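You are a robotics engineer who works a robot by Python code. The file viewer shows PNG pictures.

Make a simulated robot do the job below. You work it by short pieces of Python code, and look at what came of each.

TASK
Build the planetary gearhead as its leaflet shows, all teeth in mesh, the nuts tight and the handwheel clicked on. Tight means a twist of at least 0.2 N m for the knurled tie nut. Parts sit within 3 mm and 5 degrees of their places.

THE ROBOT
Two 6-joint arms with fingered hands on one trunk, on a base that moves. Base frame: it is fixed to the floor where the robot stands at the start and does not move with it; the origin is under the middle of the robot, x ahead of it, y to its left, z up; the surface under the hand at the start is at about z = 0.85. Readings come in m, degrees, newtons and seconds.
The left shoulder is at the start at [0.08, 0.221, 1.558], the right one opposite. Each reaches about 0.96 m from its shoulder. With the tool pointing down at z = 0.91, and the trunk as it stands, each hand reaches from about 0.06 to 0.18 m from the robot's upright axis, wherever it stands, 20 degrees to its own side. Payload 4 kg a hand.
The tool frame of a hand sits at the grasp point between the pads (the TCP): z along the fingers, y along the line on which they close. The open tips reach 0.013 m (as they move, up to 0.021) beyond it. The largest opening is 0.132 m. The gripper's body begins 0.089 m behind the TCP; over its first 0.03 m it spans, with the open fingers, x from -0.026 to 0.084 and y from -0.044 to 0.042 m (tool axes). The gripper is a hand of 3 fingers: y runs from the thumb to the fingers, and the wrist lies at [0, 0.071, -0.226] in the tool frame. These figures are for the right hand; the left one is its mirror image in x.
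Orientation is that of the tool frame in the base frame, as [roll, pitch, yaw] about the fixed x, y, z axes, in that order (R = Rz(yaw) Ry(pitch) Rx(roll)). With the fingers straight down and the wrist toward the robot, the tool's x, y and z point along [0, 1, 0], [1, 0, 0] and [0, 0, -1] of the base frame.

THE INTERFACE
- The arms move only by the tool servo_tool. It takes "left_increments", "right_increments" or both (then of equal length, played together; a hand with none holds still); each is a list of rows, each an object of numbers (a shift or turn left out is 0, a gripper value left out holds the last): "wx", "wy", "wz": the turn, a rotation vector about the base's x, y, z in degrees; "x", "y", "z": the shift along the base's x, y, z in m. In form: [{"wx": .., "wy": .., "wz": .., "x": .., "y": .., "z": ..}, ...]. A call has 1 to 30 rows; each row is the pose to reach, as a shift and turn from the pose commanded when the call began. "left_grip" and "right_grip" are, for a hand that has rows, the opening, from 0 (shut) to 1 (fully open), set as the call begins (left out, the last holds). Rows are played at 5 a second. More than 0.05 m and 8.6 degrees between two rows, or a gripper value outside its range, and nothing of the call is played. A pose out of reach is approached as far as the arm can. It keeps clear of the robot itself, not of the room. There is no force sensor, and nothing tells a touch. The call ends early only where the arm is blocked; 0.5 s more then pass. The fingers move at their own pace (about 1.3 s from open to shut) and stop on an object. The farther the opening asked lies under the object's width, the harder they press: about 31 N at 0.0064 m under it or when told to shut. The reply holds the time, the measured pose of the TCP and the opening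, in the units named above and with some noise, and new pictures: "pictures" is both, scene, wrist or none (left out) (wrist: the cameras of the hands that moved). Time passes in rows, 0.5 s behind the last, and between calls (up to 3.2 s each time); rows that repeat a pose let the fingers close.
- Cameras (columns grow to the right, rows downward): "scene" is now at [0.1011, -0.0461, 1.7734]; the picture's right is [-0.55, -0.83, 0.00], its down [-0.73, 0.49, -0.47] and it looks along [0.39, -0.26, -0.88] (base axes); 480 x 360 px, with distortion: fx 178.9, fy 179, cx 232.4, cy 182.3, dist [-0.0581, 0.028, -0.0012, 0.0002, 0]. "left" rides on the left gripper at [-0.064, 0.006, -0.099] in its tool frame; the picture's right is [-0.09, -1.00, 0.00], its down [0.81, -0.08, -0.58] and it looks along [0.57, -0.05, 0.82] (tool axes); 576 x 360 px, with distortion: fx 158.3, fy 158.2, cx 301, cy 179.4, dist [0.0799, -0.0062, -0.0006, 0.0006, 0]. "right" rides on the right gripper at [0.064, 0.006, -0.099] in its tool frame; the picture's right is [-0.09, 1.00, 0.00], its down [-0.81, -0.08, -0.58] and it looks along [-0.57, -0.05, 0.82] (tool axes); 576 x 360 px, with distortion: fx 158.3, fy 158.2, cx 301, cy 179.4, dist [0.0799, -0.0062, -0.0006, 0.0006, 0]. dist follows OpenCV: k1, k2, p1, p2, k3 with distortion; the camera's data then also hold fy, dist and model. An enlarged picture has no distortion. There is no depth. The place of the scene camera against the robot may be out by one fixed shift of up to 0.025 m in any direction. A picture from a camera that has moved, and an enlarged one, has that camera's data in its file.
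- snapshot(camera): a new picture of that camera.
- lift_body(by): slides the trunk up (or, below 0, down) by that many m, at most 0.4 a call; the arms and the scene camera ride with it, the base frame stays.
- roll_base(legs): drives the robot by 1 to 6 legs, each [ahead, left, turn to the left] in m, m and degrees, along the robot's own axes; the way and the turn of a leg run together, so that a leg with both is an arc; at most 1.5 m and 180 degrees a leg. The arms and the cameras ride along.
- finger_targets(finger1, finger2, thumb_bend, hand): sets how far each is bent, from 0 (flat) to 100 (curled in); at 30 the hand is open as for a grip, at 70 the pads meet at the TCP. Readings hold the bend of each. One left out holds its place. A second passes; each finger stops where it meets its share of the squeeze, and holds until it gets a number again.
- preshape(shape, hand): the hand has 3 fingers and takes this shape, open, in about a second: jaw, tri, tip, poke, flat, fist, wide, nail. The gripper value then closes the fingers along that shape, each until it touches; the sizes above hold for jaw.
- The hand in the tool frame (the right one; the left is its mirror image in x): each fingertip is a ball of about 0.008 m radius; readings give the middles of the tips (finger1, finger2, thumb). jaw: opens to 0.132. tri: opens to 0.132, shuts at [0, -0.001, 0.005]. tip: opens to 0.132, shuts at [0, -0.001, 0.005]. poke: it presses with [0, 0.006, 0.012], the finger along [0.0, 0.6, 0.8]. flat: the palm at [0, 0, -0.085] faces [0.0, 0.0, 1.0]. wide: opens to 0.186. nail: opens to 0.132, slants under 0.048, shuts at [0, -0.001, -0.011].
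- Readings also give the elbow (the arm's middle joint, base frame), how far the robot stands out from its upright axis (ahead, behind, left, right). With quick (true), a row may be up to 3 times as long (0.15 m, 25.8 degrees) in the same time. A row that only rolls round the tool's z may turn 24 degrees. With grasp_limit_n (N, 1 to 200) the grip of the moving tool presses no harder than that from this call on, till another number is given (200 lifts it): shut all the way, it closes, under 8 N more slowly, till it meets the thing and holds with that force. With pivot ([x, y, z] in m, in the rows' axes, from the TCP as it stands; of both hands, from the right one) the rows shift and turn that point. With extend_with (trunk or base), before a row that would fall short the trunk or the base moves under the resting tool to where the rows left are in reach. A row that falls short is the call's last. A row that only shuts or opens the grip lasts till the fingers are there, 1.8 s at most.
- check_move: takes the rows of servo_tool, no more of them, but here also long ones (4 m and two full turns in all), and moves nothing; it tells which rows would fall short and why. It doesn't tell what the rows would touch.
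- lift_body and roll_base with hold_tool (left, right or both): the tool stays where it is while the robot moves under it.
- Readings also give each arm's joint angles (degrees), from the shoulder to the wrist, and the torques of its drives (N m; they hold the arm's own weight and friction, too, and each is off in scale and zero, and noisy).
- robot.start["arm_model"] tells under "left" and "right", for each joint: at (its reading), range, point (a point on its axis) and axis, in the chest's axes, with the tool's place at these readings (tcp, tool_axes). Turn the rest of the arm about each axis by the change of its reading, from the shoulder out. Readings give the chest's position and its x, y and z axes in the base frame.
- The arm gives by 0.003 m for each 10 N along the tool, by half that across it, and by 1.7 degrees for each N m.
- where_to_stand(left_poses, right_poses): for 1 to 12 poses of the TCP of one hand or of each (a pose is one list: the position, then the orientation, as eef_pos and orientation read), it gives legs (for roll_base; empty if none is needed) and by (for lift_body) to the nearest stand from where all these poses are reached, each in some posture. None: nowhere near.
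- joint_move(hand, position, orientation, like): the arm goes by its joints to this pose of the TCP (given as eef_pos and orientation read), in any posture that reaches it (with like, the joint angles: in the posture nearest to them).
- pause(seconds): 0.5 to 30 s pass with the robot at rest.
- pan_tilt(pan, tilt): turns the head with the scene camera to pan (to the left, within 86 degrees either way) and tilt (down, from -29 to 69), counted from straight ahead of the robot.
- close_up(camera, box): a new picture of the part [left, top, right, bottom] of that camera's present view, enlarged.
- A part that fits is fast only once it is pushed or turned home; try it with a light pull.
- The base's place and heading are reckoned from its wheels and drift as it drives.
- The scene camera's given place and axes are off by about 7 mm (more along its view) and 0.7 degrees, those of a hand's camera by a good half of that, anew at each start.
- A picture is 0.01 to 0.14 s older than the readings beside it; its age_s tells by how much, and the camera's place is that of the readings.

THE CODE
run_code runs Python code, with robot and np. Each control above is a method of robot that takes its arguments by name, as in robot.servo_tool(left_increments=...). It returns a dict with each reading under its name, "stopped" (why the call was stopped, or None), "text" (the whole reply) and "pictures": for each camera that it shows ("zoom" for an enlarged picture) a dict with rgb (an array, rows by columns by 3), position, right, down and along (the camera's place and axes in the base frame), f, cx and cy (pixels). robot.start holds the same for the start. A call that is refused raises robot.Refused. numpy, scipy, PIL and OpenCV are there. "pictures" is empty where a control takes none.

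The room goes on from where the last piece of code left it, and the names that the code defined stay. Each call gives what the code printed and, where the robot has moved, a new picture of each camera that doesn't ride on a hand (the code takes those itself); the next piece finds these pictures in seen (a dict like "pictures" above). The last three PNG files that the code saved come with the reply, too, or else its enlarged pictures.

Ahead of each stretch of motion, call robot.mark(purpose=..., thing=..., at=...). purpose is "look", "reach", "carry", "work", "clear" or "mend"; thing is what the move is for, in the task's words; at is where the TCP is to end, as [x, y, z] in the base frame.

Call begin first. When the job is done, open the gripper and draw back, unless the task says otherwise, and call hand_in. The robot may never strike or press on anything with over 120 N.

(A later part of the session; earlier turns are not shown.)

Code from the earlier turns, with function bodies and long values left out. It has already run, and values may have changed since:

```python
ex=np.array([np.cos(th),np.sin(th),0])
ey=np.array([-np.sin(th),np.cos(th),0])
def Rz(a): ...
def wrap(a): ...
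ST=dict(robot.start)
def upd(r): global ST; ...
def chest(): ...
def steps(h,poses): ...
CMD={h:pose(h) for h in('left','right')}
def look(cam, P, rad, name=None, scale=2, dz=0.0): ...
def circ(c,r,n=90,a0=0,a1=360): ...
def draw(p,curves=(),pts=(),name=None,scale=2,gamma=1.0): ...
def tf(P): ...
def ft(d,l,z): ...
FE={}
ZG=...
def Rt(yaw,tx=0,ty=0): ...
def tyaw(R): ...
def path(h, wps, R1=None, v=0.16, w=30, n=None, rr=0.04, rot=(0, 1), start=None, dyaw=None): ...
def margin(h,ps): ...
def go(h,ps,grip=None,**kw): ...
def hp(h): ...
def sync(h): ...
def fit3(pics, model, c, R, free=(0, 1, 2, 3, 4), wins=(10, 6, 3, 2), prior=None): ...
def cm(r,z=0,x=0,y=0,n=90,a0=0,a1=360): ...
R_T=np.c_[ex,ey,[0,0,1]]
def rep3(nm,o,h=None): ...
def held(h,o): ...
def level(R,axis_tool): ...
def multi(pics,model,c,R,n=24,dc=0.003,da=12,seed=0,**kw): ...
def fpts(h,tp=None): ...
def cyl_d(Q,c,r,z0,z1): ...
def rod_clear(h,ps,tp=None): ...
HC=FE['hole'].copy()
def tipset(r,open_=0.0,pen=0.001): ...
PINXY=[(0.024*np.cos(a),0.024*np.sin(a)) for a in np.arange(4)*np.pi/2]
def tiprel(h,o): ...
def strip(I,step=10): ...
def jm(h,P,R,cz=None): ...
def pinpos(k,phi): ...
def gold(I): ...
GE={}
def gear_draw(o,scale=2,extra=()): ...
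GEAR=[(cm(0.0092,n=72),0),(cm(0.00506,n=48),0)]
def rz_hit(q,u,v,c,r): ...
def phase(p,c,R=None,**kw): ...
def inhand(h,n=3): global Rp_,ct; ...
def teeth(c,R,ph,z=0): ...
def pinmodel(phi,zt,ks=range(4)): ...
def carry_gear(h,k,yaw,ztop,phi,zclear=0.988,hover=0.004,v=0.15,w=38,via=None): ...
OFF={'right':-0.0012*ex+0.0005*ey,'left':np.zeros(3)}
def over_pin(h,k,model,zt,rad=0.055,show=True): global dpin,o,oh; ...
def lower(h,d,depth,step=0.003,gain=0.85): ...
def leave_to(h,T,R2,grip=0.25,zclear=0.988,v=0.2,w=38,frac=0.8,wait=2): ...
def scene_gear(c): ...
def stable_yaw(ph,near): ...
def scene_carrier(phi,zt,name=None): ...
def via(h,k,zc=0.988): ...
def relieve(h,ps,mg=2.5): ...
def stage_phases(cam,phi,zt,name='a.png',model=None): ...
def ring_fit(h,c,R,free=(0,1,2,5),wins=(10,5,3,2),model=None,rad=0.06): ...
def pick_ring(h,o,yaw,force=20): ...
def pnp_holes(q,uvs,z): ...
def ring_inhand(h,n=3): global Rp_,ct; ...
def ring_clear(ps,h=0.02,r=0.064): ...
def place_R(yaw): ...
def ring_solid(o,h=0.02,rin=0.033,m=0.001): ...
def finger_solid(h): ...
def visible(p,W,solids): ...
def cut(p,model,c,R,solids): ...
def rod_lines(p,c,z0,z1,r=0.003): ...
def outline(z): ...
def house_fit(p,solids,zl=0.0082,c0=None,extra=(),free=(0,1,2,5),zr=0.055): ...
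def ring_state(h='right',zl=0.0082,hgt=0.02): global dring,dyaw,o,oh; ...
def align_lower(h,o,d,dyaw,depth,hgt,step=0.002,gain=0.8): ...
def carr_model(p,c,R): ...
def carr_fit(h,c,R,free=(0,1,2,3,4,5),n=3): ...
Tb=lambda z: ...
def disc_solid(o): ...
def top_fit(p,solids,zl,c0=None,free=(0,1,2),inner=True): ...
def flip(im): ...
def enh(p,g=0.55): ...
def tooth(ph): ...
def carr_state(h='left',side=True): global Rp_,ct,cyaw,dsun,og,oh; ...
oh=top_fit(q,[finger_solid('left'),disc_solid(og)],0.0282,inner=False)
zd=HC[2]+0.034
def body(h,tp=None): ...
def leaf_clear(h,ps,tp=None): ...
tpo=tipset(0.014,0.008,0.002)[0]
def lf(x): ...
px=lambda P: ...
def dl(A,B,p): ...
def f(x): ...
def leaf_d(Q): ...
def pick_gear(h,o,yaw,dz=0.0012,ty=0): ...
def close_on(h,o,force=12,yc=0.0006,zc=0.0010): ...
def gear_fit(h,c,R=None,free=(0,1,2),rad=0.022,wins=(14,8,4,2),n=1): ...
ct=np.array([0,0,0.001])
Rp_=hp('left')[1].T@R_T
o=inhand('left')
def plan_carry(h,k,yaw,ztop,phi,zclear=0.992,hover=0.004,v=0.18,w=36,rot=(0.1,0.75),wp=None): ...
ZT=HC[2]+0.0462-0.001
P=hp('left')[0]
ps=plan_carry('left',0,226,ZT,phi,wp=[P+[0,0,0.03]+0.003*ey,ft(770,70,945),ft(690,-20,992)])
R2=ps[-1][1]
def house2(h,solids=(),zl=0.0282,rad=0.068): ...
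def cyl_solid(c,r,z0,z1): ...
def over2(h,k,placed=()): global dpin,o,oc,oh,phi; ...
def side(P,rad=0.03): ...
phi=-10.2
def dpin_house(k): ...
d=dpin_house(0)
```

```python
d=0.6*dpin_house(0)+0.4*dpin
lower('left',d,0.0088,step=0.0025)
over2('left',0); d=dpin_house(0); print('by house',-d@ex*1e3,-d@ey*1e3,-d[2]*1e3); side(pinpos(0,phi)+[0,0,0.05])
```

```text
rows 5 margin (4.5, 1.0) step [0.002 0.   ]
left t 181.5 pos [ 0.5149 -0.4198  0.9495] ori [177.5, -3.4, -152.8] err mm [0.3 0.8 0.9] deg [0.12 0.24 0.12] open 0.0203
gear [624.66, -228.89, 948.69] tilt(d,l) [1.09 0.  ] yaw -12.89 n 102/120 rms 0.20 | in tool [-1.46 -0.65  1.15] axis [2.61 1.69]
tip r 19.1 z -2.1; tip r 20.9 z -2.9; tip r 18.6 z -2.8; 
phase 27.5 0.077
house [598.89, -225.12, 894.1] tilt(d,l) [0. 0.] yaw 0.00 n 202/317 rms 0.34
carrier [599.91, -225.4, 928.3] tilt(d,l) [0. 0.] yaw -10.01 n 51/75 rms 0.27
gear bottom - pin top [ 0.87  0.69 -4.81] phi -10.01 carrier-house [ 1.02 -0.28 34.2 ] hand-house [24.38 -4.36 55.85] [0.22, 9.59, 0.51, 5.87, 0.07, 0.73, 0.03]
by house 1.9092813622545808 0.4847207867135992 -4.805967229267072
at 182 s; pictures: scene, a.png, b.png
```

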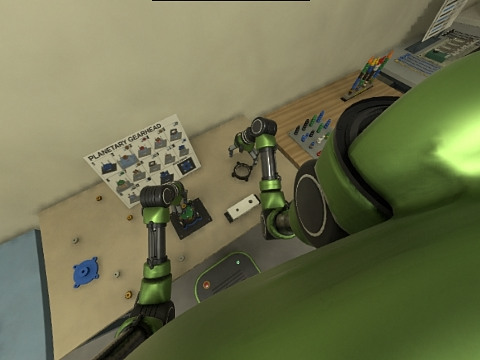

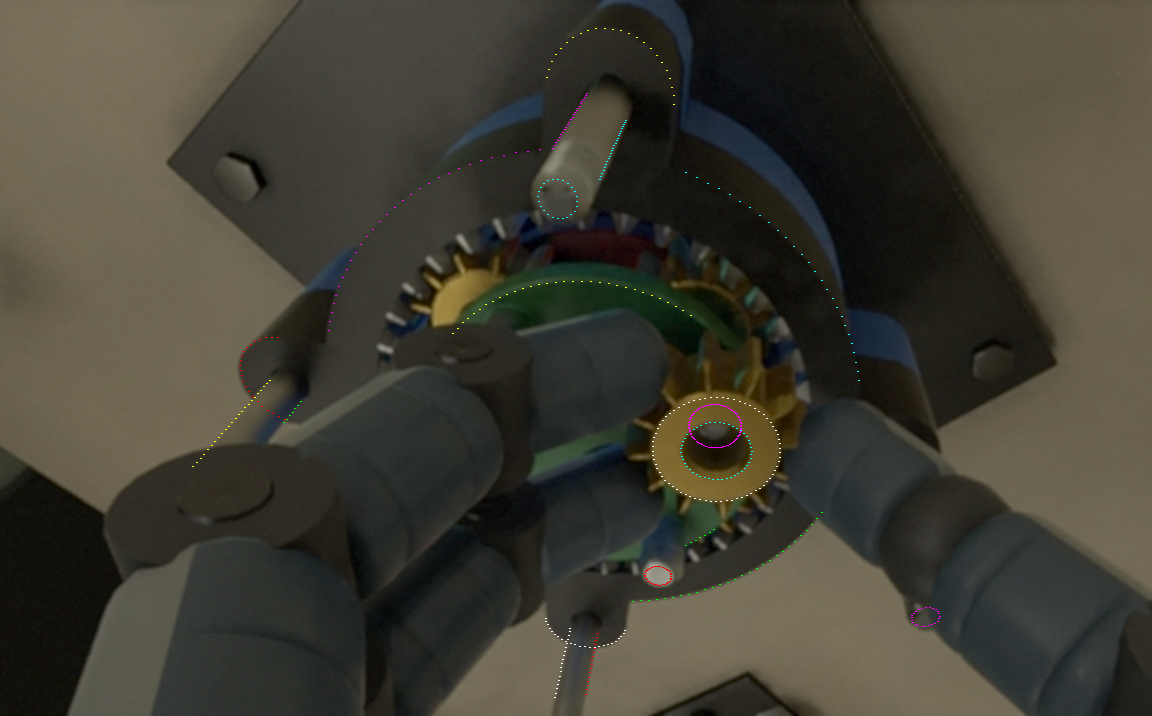

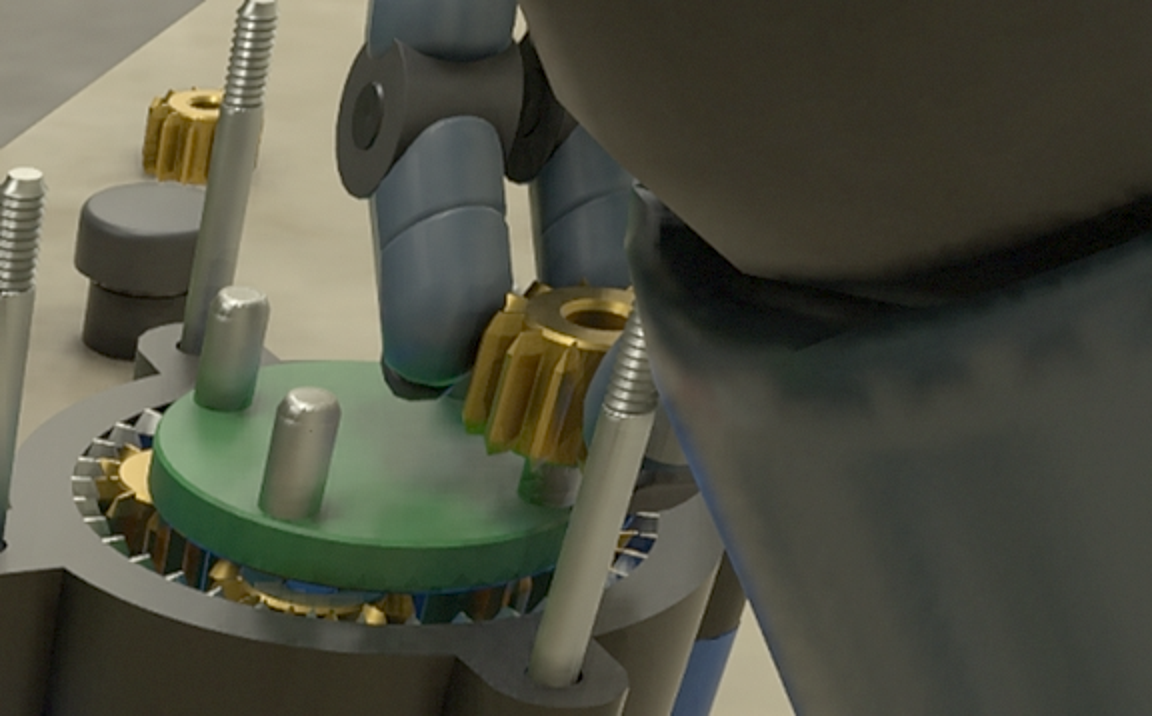

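```python
def release_gear(h,k,back=0.7,g=0.235,down=0.001):
    P,R=CMD[h]; d=dpin_house(k)*back; d[2]=-down; T=(P+d,R)
    Ph,Rh=hp(h); print('rod clearance open',rod_clear(h,[(Ph+d+HC-oh['c']+[0,0,z],Rh) for z in (0,0.01,0.02)],tipset(0.014,0.003,0.002)[0]))
    robot.mark(purpose='clear',thing='planet gear',at=[float(x) for x in T[0]])
    go(h,[T,T,T],grip=g)
def seated(h,k):
    global o,oh
    o=gear_fit(h,oh['c']+(pinpos(k,phi)-HC)+[0,0,0.047]); oh=house2(h,[cyl_solid(HC,0.038,0.028,0.048)]); print('gear top - floor',tf(o['c'])-tf(oh['c']),'n',o['n'],'phase',round(o['ph'],1),'az',np.degrees(np.arctan2((o['c']-oh['c'])@ey,(o['c']-oh['c'])@ex)).round(1)); draw(oh['p'],o['curves']+oh['curves'],name='a.png',gamma=0.7)
release_gear('left',0); seated('left',0); side(pinpos(0,phi)+[0,0,0.045])
```

```text
rod clearance open 2.5
rows 3 margin (4.6, 0.8) step [0.002 0.   ]
left t 182.7 pos [ 0.5124 -0.4196  0.9478] ori [177.5, -3.3, -152.6] err mm [-0.9  0.9  0.2] deg [0.16 0.15 0.32] open 0.0309
house [598.63, -225.28, 895.25] tilt(d,l) [0. 0.] yaw 0.00 n 194/254 rms 0.35
gear top - floor [24.9  -3.91 47.06] n 103 phase 29.3 az -8.9
at 183 s; pictures: scene, a.png, b.png
```

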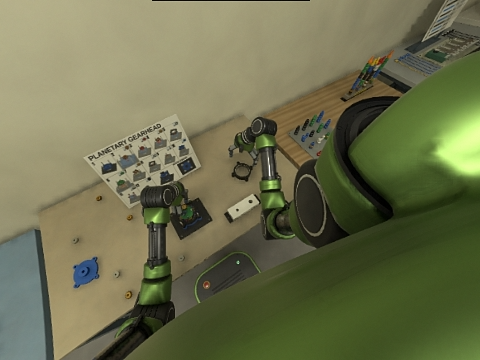

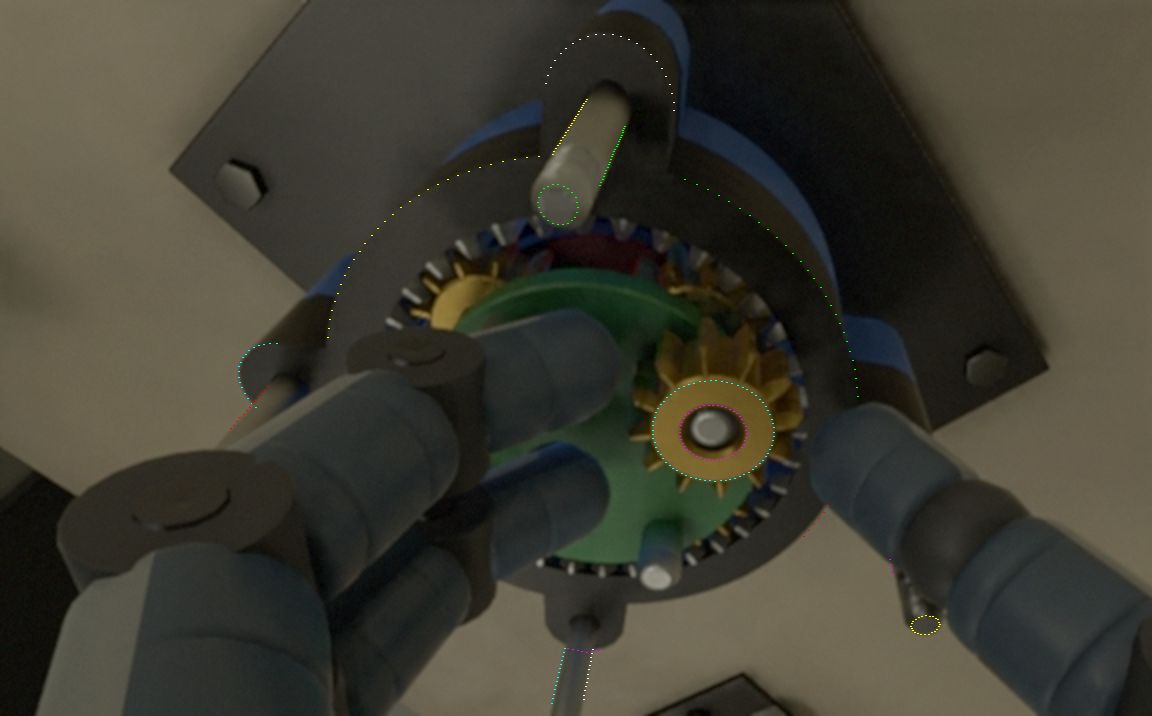

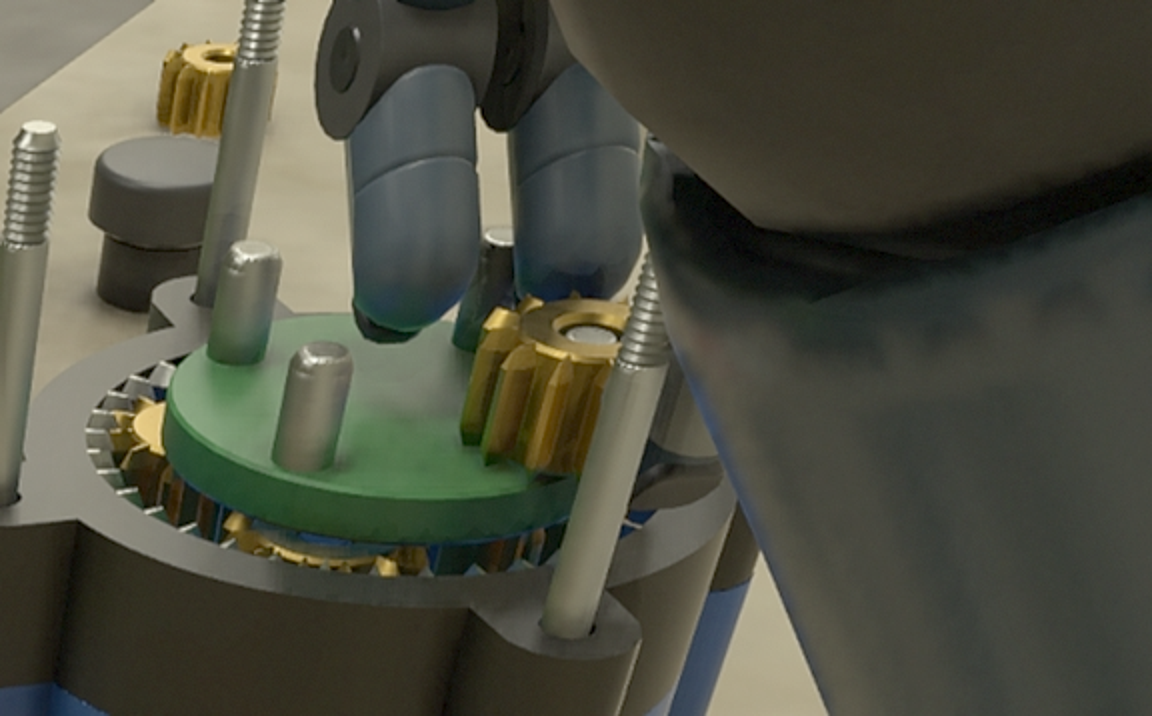

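```python
def stable_yaw(ph,near,off=13): return near+((ph-off-near+15)%30-15)
g=GE['g1'][0]; y1=stable_yaw(23.2,248); R2=Rt(y1,-1.5,1.5); T=g+[0,0,0.032+0.075]
sync('left'); P,R=CMD['left']
ps=path('left',[np.r_[P[:2],0.992],ft(735,85,992),T],R2,v=0.2,w=36,rot=(0.25,0.9),rr=0.025); ps=ps+[ps[-1]]
print(y1,len(ps),'rod',rod_clear('left',[(p+HC-oh['c'],R_) for p,R_ in ps]),'leaf',leaf_clear('left',ps,tpo),margin('left',ps),steps('left',ps),jm('left',g,R2,1.469-0.075),[tf(p).round(0).tolist() for p,_ in ps[:4]])
print(tf(hp('right')[0]))
```

```text
250.2 21 rod 2.6 leaf 58.9 (3.7, 9.6) (np.float64(0.03837451517366306), np.float64(2.4653846630811396)) (19, 137) [[622.0, -230.0, 952.0], [622.0, -230.0, 964.0], [623.0, -227.0, 982.0], [631.0, -204.0, 992.0]]
[ 671.82 -577.74  975.26]
at 183 s; pictures: none, as the robot has not moved
```

```python
robot.mark(purpose='reach',thing='planet gear',at=[float(x) for x in g])
go('left',ps)
r=upd(robot.lift_body(by=-0.075)); sync('left'); sync('right'); print(chest()[0],tf(hp('left')[0]),tf(hp('right')[0]))
o=gear_fit('left',g); rep3('gear',o,'left'); print(o['ph'],o['amp']); draw(o['p'],o['curves'],name='a.png',gamma=0.8)
```

```text
rows 21 margin (3.7, 9.6) step [0.038 2.465]
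left t 188.0 pos [ 0.929  -0.1922  0.9703] ori [178.5, -1.8, -129.1] err mm [-1.1 -0.1 -1.2] deg [-0.23  0.19 -0.3 ] open 0.0312
[ 0.1048 -0.2587  1.3931] [939.67 122.97 896.03] [ 671.8  -577.09  900.71]
gear [943.27, 126.39, 867.95] tilt(d,l) [0. 0.] yaw 0.00 n 52/120 rms 0.34 | in tool [-5.32 -2.87 27.87] axis [1.79 1.36]
24.47320018186266 0.10965236747911881
at 190 s; pictures: scene, a.png
```

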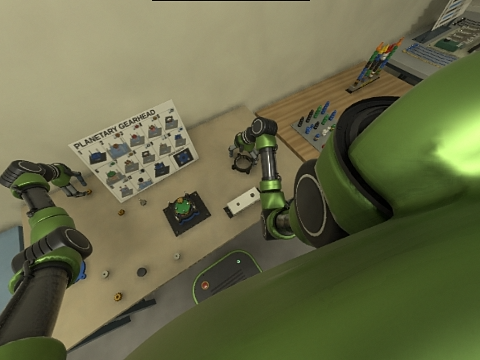

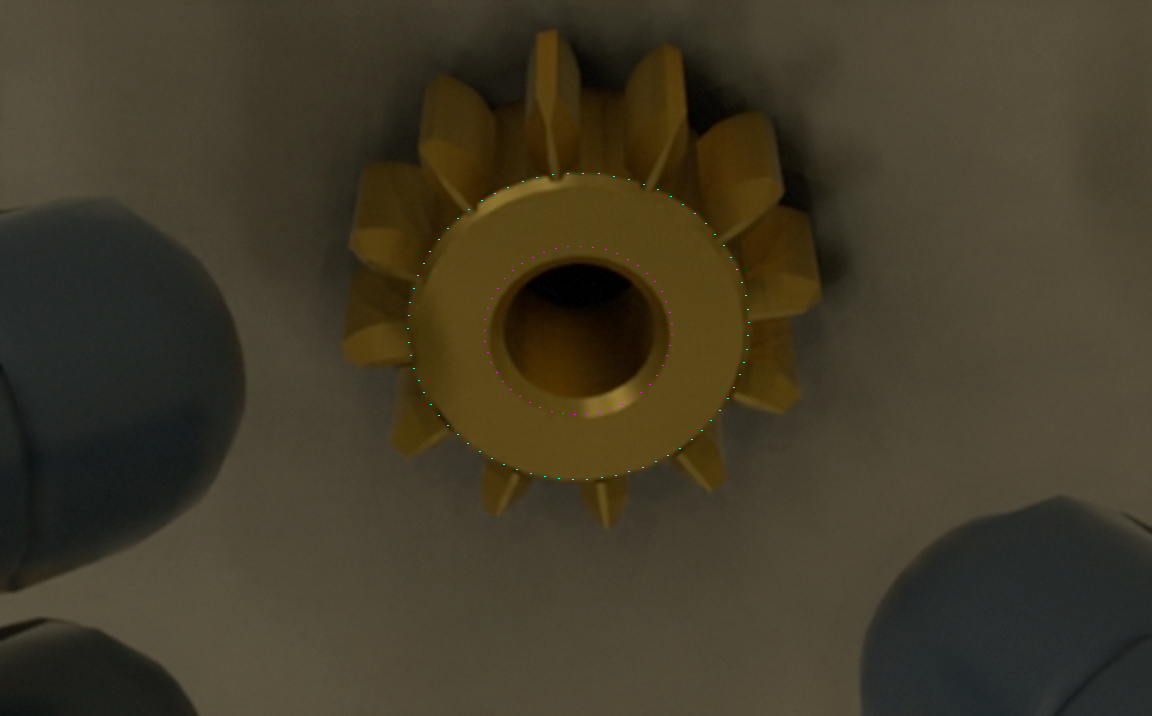

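```python
def gear_fit(h,c,R=None,free=(0,1,2),rad=0.022,wins=(14,8,4,2),n=1):
    q=look(h,c,rad); R=R_T if R is None else R
    o=multi([q],GEAR,c,R,n=n,dc=0.001,da=3 if len(free)>3 else 0,free=free,wins=wins)
    if o is None or o['n']<95:
        o1=multi([q],GEAR,c,R,n=12,dc=0.0022,da=0,free=(0,1,2),wins=(24,14,8,4,2)); v=o1['c']-q['position']; v/=np.linalg.norm(v); C=[o] if o else []
        for s_ in (-0.004,-0.002,0,0.002,0.004,0.006,0.008):
            for dz in (-0.0004,0,0.0004):
                try: C.append(fit3([q],GEAR,o1['c']+s_*v+dz*np.array(q['down']),R,free=free,wins=(5,3,2)))
                except Exception: pass
        o=max(C,key=lambda x:x['n'])
    o['ph'],o['amp']=phase(q,o['c'],o['R']); o['p']=q; return o
o=gear_fit('left',g); rep3('gear',o,'left'); print(o['ph'],o['amp']); assert o['n']>95
o=pick_gear('left',o,stable_yaw(o['ph'],248),dz=0.0012,ty=1.5); draw(o['p'],o['curves'],name='a.png',gamma=0.8)
```

```text
gear [942.69, 123.54, 863.1] tilt(d,l) [0. 0.] yaw 0.00 n 105/120 rms 0.23 | in tool [-2.61 -3.41 32.79] axis [1.79 1.36]
24.220117089295357 0.1082793390166787
tip bottoms over table [np.float64(1.7), np.float64(2.9), np.float64(1.6)]
rows 5 margin (19.6, 2.9) step [0.009 0.598]
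left t 191.3 pos [ 0.9335 -0.1929  0.8657] ori [178.7, -1.3, -127.7] err mm [ 1.4 -2.4  1.4] deg [ 0.04 -0.28  0.08] open 0.0403
gear [943.8, 122.14, 863.93] tilt(d,l) [0. 0.] yaw 0.00 n 100/120 rms 0.26 | in tool [0.53 1.54 2.1 ] axis [1.35 1.3 ]
tip r 28.9 z -2.9; tip r 29.2 z -1.7; tip r 30.4 z -2.6;
at 191 s; pictures: scene, a.png
```

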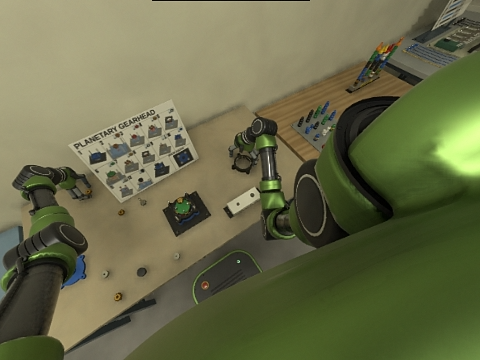

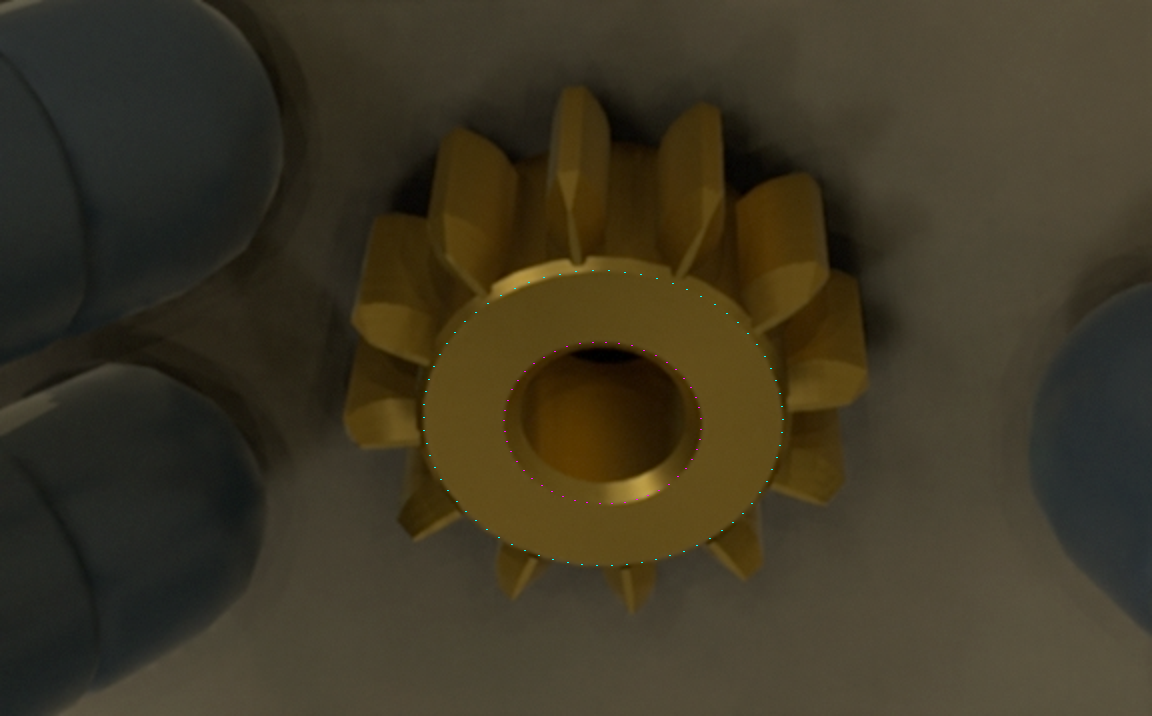

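```python
def close_on(h,o,force=12,xc=-0.0008,yc=0.0,zc=0.0008):
    global ct,Rp_
    c_,_=held(h,o); P,R=CMD[h]; d=np.array([(c_[0]-xc)*0.7,(c_[1]-yc)*0.7,(c_[2]-zc)*0.8]); T=(P+R@d,R)
    r=go(h,[T]*4,grip=0.0,grasp_limit_n=force)
    P,R=hp(h); o=gear_fit(h,P+R@np.array([xc,yc-0.0003,0.001]),free=(0,1,2,3,4)); rep3('gear',o,h); tiprel(h,o); print('phase',o['ph'],'yaw',tyaw(R)%360); ct,Rp_=held(h,o); draw(o['p'],o['curves'],name='a.png',gamma=0.8); return o
o=close_on('left',o)
```

```text
rows 4 margin (20.2, 1.1) step [0.002 0.   ]
left t 192.8 pos [ 0.9319 -0.1924  0.8632] ori [178.7, -1.3, -127.7] err mm [ 1.3 -1.9 -0.1] deg [ 0.04 -0.28  0.08] open 0.0204
gear [943.33, 122.96, 863.4] tilt(d,l) [-0.91  0.15] yaw 0.00 n 102/120 rms 0.23 | in tool [-0.99  0.72  1.02] axis [1.44 2.17]
tip r 20.0 z -3.7; tip r 21.5 z -3.5; tip r 18.2 z -2.4; 
phase 23.904905841789372 yaw 251.26513379436986
at 193 s; pictures: scene, a.png
```

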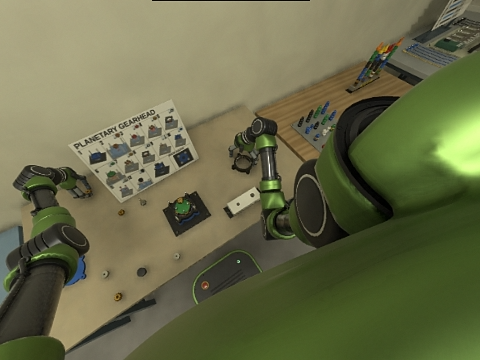

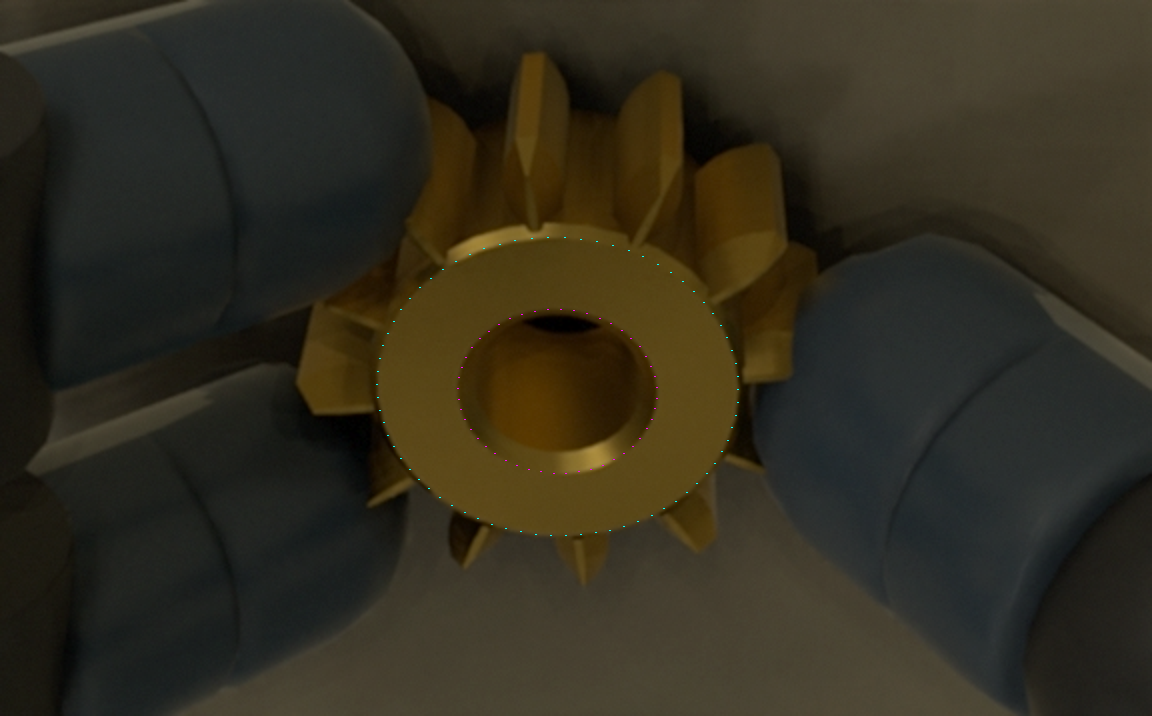

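```python
robot.mark(purpose='carry',thing='planet gear',at=[float(x) for x in pinpos(3,phi)+[0,0,0.055]])
r=upd(robot.lift_body(by=0.185)); sync('left'); sync('right'); print(chest()[0],tf(hp('left')[0]),tf(hp('right')[0]))
o=inhand('left',n=1)
def carrier2(cam,placed,name='a.png',sol=()):
    # carrier against the housing, in one picture
    q=look(cam,HC+[0,0,0.04],0.066); sol=list(sol)+([finger_solid(cam)] if cam!='scene' else [])
    oh=top_fit(q,sol+[cyl_solid(HC,0.038,0.028,0.048)],0.0282,inner=False,c0=HC+OFF.get(cam,0),free=(0,1,2) if cam!='scene' else (0,1)); rep3('house',oh)
    c=oh['c']+[0,0,0.0342]; Rc=Rz(np.radians(phi))@R_T
    M=[(cm(0.00235,0.0122,x,y,n=36),0) for x,y in PINXY]+[(cm(0.0092,0.0128,*PINXY[j],n=60),0) for j in placed]
    M=cut(q,M,c,Rc,sol) if sol else M
    oc=fit3([q],M,c,Rc,free=(0,1,5),wins=(8,4,3,2)); rep3('carrier',oc); print('carrier-house',tf(oc['c'])-tf(oh['c']))
    draw(q,oh['curves']+oc['curves'],name=name,gamma=0.8); return oc['c']-oh['c'],float(np.degrees(np.arctan2(oc['R'][:,0]@ey,oc['R'][:,0]@ex)))
dc,ph2=carrier2('scene',[0])
```

```text
[ 0.1048 -0.2595  1.5776] [ 943.58  121.86 1045.51] [ 671.75 -576.78 1084.73]
gear [943.53, 123.1, 1043.84] tilt(d,l) [-0.14  0.6 ] yaw 0.04 n 101/120 rms 0.28 | in tool [-1.2   0.39  1.65] axis [0.79 1.84]
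tip r 20.2 z -3.1; tip r 21.8 z -3.1; tip r 18.4 z -2.7; 
phase 23.3 0.099
house [598.34, -224.44, 896.99] tilt(d,l) [0. 0.] yaw 0.00 n 340/504 rms 0.32
carrier [599.29, -223.7, 931.19] tilt(d,l) [0. 0.] yaw -10.65 n 106/204 rms 0.31
carrier-house [ 0.95  0.74 34.2 ]
at 195 s; pictures: scene, a.png
```

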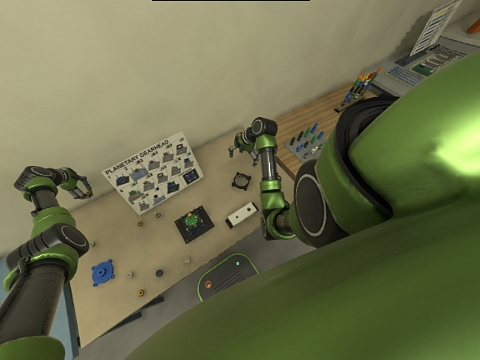

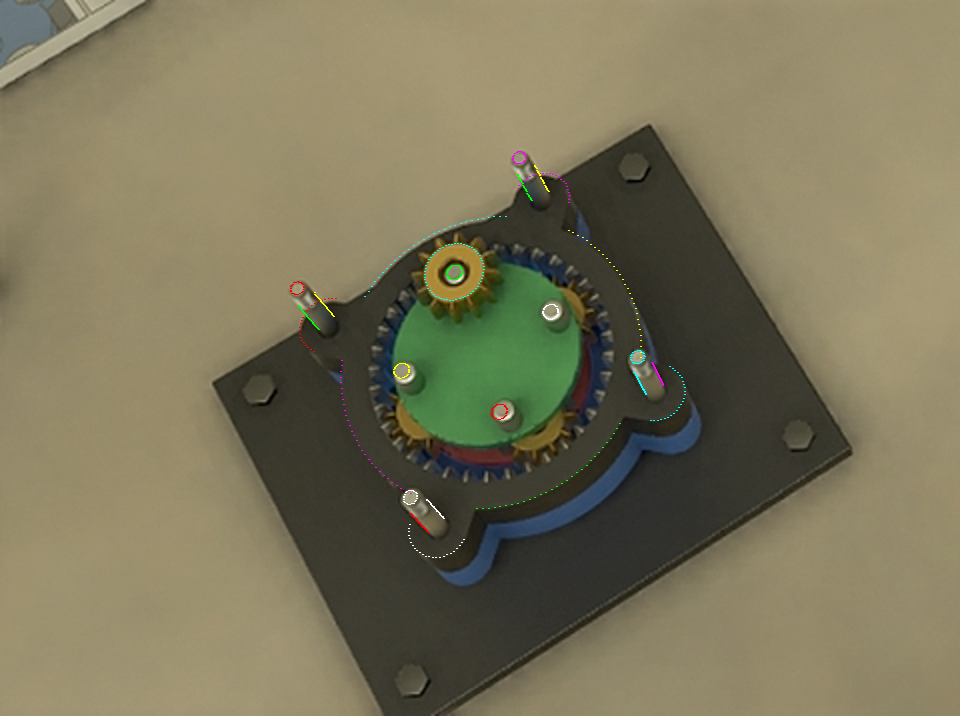

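```python
def pins_scene(name='a.png',placed=()):
    q=look('scene',HC+[0,0,0.04],0.066); oh=top_fit(q,[cyl_solid(HC,0.038,0.028,0.048)],0.0282,inner=False,c0=HC,free=(0,1)); out=[];cur=[]
    q=look('scene',HC+[0,0,0.044],0.03)
    for k in range(4):
        c0=oh['c']+(pinpos(k,phi)-HC)+[0,0,0.0464]
        M=[(cm(0.0092,0.0006,n=60),0),(cm(0.00506,0.0006,n=40),0)] if k in placed else [(cm(0.00235,0,n=36),0)]
        f=multi([q],M,c0,R_T,n=10,dc=0.0006,da=0,free=(0,1),wins=(5,3,2)) if False else max((fit3([q],M,c0+dx*ex+dy*ey,R_T,free=(0,1),wins=(4,3,2)) for dx in (-.001,0,.001) for dy in (-.001,0,.001)),key=lambda x:x['n'])
        v=f['c']-oh['c']; out.append(v); cur+=f['curves']; print(k,round(v@ex*1e3,2),round(v@ey*1e3,2),f['n'],f['N'])
    out=np.array(out); m=out.mean(0); az=np.mean([wrap(np.degrees(np.arctan2((v-m)@ey,(v-m)@ex))-90*k) for k,v in enumerate(out)]); print('centre',round(m@ex*1e3,2),round(m@ey*1e3,2),'phi',round(az,2))
    draw(q,cur,name=name); return out,az
PINS,az=pins_scene(placed=[0])
```

```text
0 24.52 -3.74 68 100
1 4.29 24.69 18 36
2 -23.71 3.36 18 36
3 -3.78 -22.81 18 36
centre 0.33 0.37 phi -9.01
at 195 s; pictures: a.png
```

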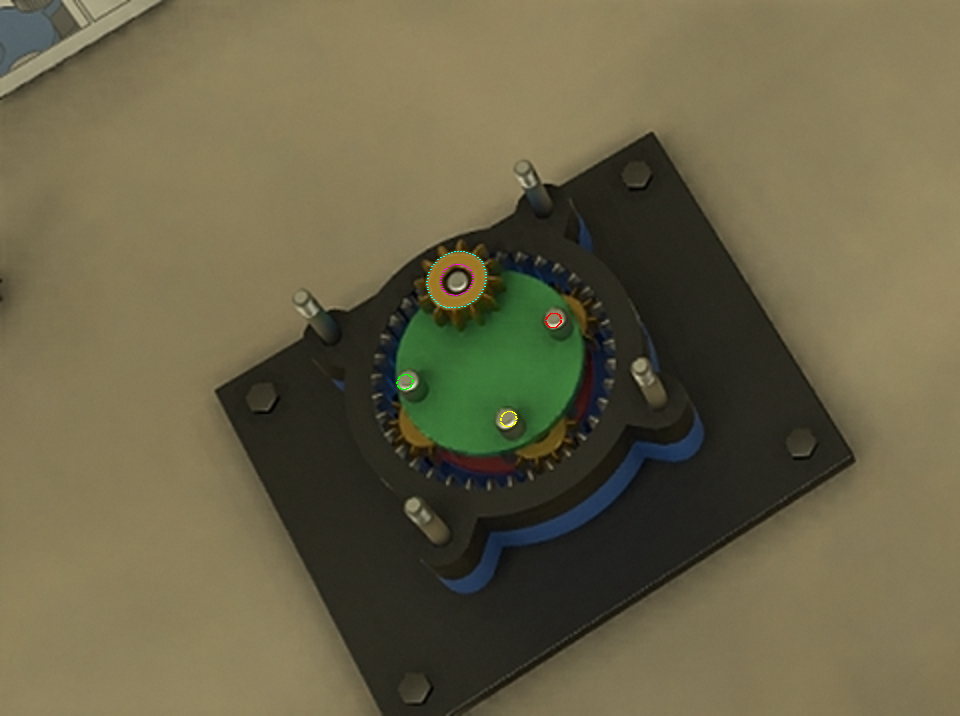

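```python
phi=-9.8; DC=0.0006*ex+0.00045*ey
def pinpos(k,phi): return HC+DC+0.024*(np.cos(np.radians(phi+90*k))*ex+np.sin(np.radians(phi+90*k))*ey)
def clear_at(h,k,y,placed,op=0.003):
    R=level(Rt(y),Rp_[:,2]); out=[9,9,9]; tp=np.array(ST[h+'_fingertips']).copy()
    for o_ in (0,op+0.002):
        t2=tp.copy(); t2[:2,1]+=o_; t2[2,1]-=o_; F,rr=fpts(h,t2)
        for dz in (0,0.006,0.012,0.025,0.04):
            Q=np.r_[pinpos(k,phi)[:2],HC[2]+0.053+dz]-R@ct+F@R.T
            out[0]=min(out[0],min((cyl_d(Q,FE[n],0.003,0.9,0.9635)-rr).min() for n in ZG['t']))
            for j in range(4):
                if j==k: continue
                if j in placed: out[2]=min(out[2],(cyl_d(Q,pinpos(j,phi),0.014,0.9,zd+0.0112)-rr).min(),(cyl_d(Q,pinpos(j,phi),0.0098,0.9,zd+0.014)-rr).min())
                else: out[1]=min(out[1],(cyl_d(Q,pinpos(j,phi),0.004,0.9,zd+0.012)-rr).min())
    return np.minimum(np.array(out)*1e3,99).round(1)
for y in list(range(198,208,2))+list(range(218,230,2)): print(y,clear_at('left',3,y,[0]),jm('left',np.r_[pinpos(3,phi)[:2],0.95],level(Rt(y),Rp_[:,2])),'phase',(y+12.3)%30)
ps=plan_carry('left',3,225,ZT,phi,wp=[ft(760,95,1035),ft(640,-120,1000)],rot=(0.1,0.8),v=0.2)
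```

```text
198 [20.3 -0.   1.6] (38, 134) phase 0.30000000000001137
200 [19.9  0.6  2.2] (36, 136) phase 2.3000000000000114
202 [19.2  1.2  2.8] (33, 139) phase 4.300000000000011
204 [18.4  1.8  3.4] (31, 141) phase 6.300000000000011
206 [17.6  2.5  4.1] (28, 144) phase 8.300000000000011
218 [11.7  3.8  8. ] (13, 159) phase 20.30000000000001
220 [10.4  3.1  8.7] (10, 162) phase 22.30000000000001
222 [9.  2.4 9.4] (7, 165) phase 24.30000000000001
224 [ 7.7  1.8 10. ] (5, 167) phase 26.30000000000001
226 [ 6.4  1.2 10.7] (2, 170) phase 28.30000000000001
228 [ 5.   0.8 11.4] (-1, 173) phase 0.30000000000001137
rod clearance 10.4 end 10.4 leaf 67.9 (2.3, 9.9) (np.float64(0.03963335936412629), np.float64(2.5053027623397393)) 21
at 195 s; pictures: none, as the robot has not moved
```

```python
ps=plan_carry('left',3,205.5,ZT,phi,wp=[ft(760,95,1035),ft(640,-120,1000)],rot=(0.1,0.8),v=0.2)
go('left',ps)
def rep_pin(h,k,placed):
    global dd
    over2(h,k,placed); dd=dpin_house(k); print('by house',round(-dd@ex*1e3,2),round(-dd@ey*1e3,2),round(-dd[2]*1e3,2)); side(pinpos(k,phi)+[0,0,0.05])
rep_pin('left',3,[0])
```

```text
rod clearance 18.0 end 18.0 leaf 67.9 (21.6, 9.8) (np.float64(0.039626577129189315), np.float64(4.362141284410533)) 21
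rows 21 margin (21.6, 9.8) step [0.04  4.362]
left t 200.5 pos [ 0.4808 -0.4287  0.9612] ori [178.2, -0.9, -173.5] err mm [ 0.4 -0.1  0.4] deg [-0.05  0.1  -0.01] open 0.0186
gear [595.47, -247.31, 960.39] tilt(d,l) [0.13 0.35] yaw -45.82 n 102/120 rms 0.18 | in tool [-1.57  0.4   1.73] axis [0.66 2.05]
tip r 20.0 z -2.9; tip r 20.7 z -2.5; tip r 16.9 z -2.9; 
phase 5.7 0.155
house [599.22, -225.37, 894.52] tilt(d,l) [0. 0.] yaw 0.00 n 277/400 rms 0.40
carrier [600.43, -225.28, 928.72] tilt(d,l) [0. 0.] yaw -8.96 n 75/116 rms 0.27
gear bottom - pin top [-1.25  1.6   6.48] phi -8.96 carrier-house [ 1.21  0.09 34.2 ] hand-house [ -4.95 -23.01  67.62] [0.24, 9.27, 0.56, 6.24, 0.32, 0.54, 0.09]
by house -0.3 1.18 6.47
at 201 s; pictures: scene, a.png, b.png
```

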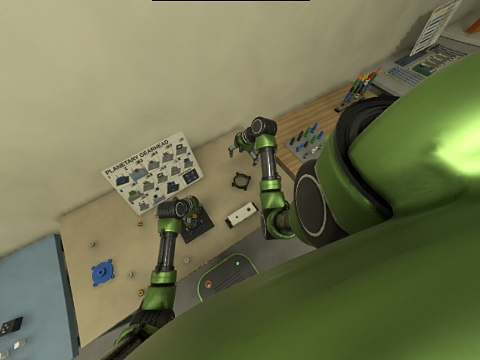

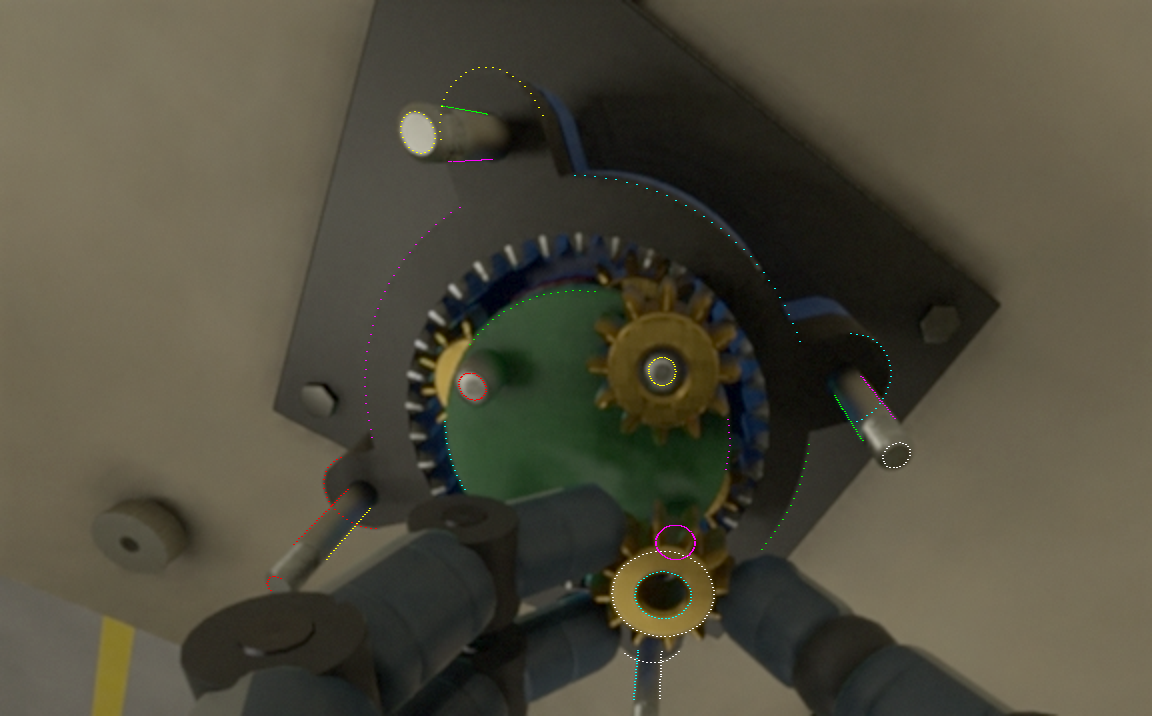

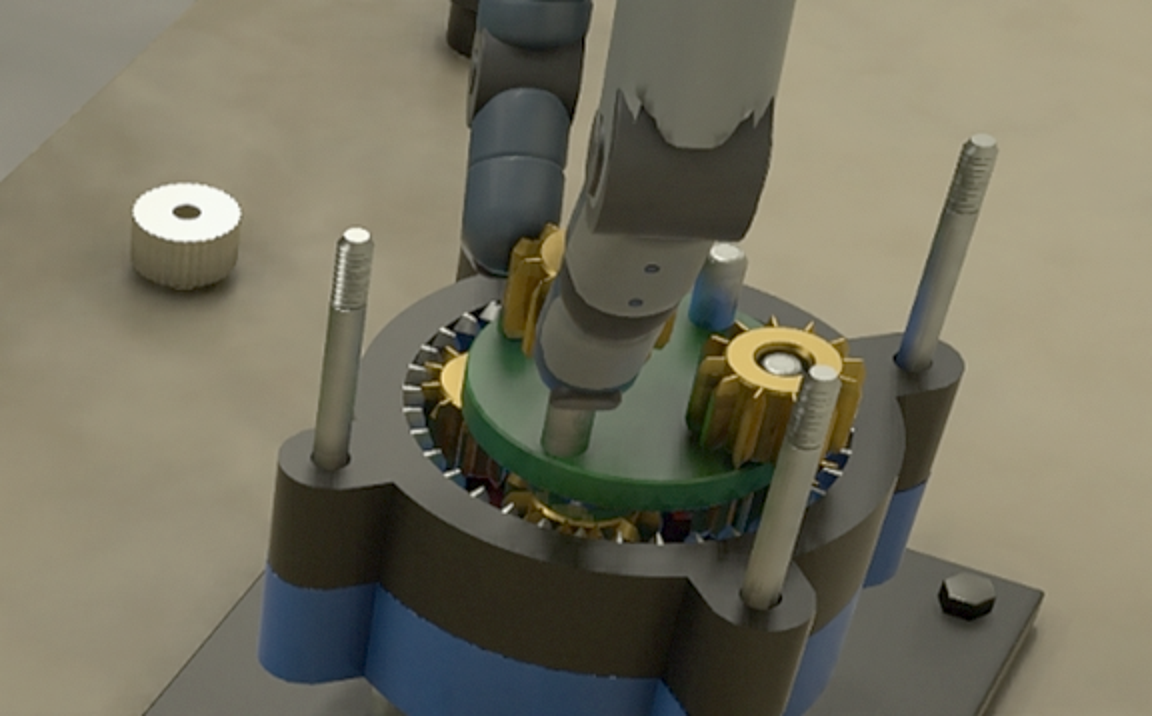

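```python
phi=-9.2; DC=0.001*ex+0.0002*ey
lower('left',0.75*dpin+0.25*dd,0.0042,gain=0.8); rep_pin('left',3,[0])
```

```text
rows 3 margin (28.2, 1.4) step [0.002 0.   ]
left t 201.5 pos [ 0.4804 -0.4306  0.9582] ori [178.2, -0.9, -173.5] err mm [-0.3 -0.6  1.6] deg [-0.05  0.1  -0.01] open 0.0186
gear [595.76, -249.62, 956.76] tilt(d,l) [0.03 0.29] yaw -45.78 n 105/120 rms 0.21 | in tool [-1.58  0.41  1.75] axis [0.76 2.04]
tip r 20.0 z -2.9; tip r 20.7 z -2.4; tip r 16.9 z -2.9; 
phase 5.5 0.134
house [598.92, -225.53, 894.7] tilt(d,l) [0. 0.] yaw 0.00 n 277/413 rms 0.39
carrier [600.12, -225.42, 928.9] tilt(d,l) [0. 0.] yaw -9.05 n 72/118 rms 0.22
gear bottom - pin top [-0.6  -0.57  2.66] phi -9.05 carrier-house [ 1.2   0.11 34.2 ] hand-house [ -4.36 -25.18  63.82] [-0.47, 9.31, 0.61, 6.06, 0.25, 0.52, 0.14]
by house -0.33 -0.66 2.66
at 202 s; pictures: scene, a.png, b.png
```

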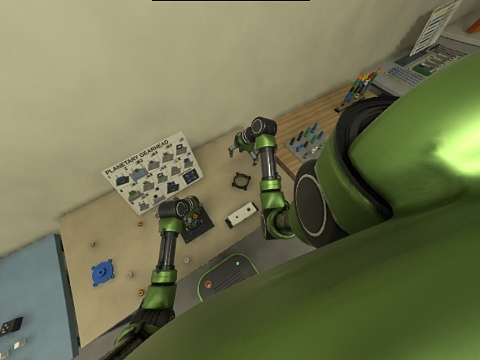

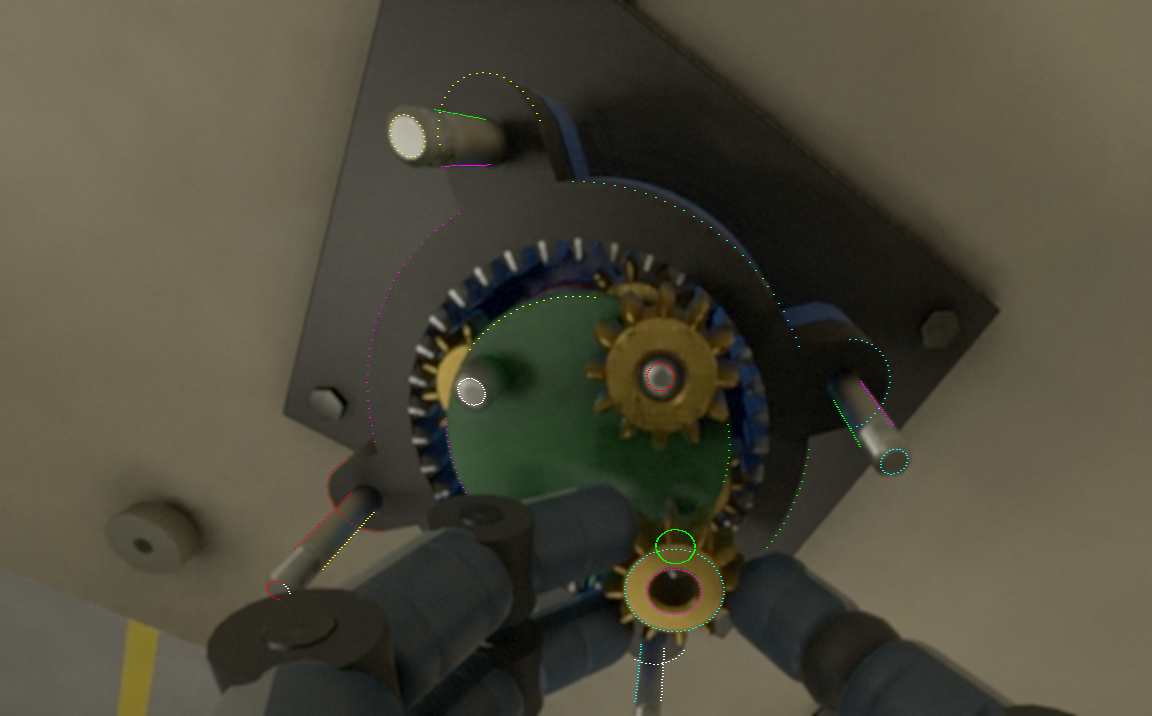

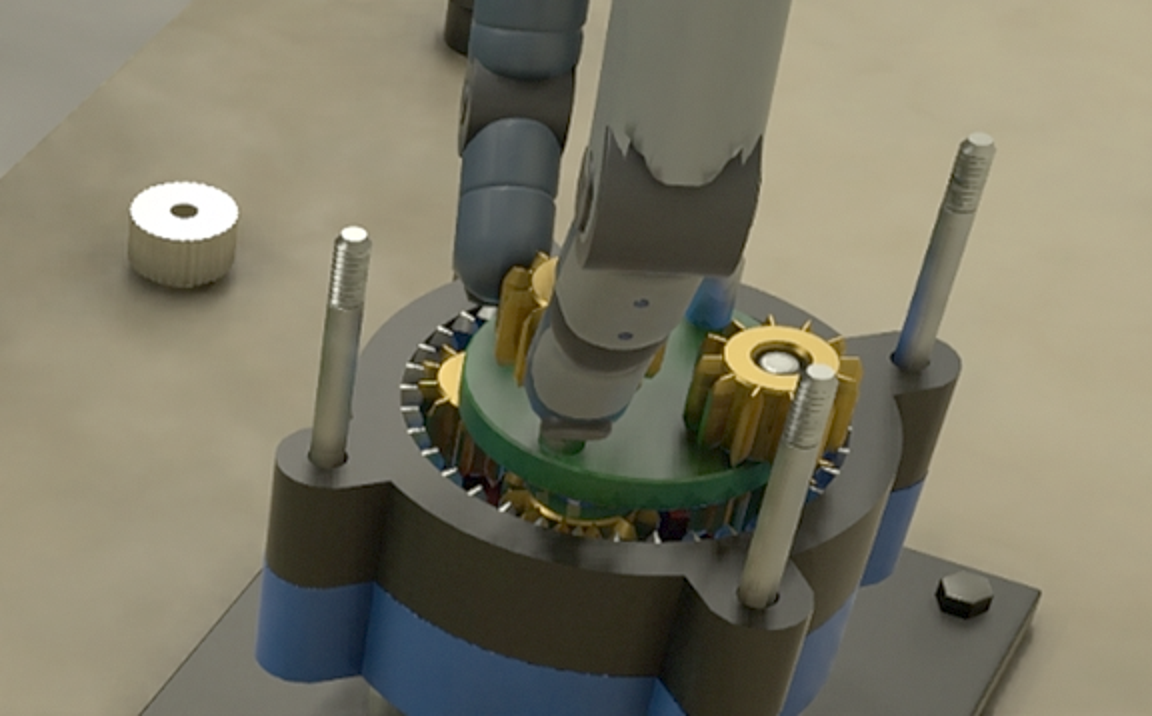

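```python
lower('left',0.75*dpin+0.25*dd,0.0080,step=0.0025,gain=0.4); rep_pin('left',3,[0])
```

```text
rows 5 margin (28.6, 1.3) step [0.002 0.   ]
left t 202.8 pos [ 0.4793 -0.4291  0.9501] ori [178.2, -0.9, -173.5] err mm [-1.7  0.7  1.5] deg [-0.05  0.1  -0.01] open 0.0186
gear [595.14, -248.73, 949.29] tilt(d,l) [-0.21  0.48] yaw -45.81 n 99/120 rms 0.17 | in tool [-1.69  0.33  1.52] axis [0.85 2.33]
tip r 20.0 z -3.1; tip r 20.9 z -2.5; tip r 18.6 z -3.2; 
phase 7.6 0.107
house [598.3, -225.45, 894.6] tilt(d,l) [0. 0.] yaw 0.00 n 258/402 rms 0.39
carrier [599.47, -225.15, 928.8] tilt(d,l) [0. 0.] yaw -9.46 n 70/113 rms 0.31
gear bottom - pin top [-0.34 -0.02 -4.71] phi -9.46 carrier-house [ 1.17  0.3  34.2 ] hand-house [ -4.5  -24.34  56.23] [-0.28, 8.02, 0.62, 5.81, 0.32, 0.39, 0.09]
by house -0.28 0.1 -4.71
at 203 s; pictures: scene, a.png, b.png
```

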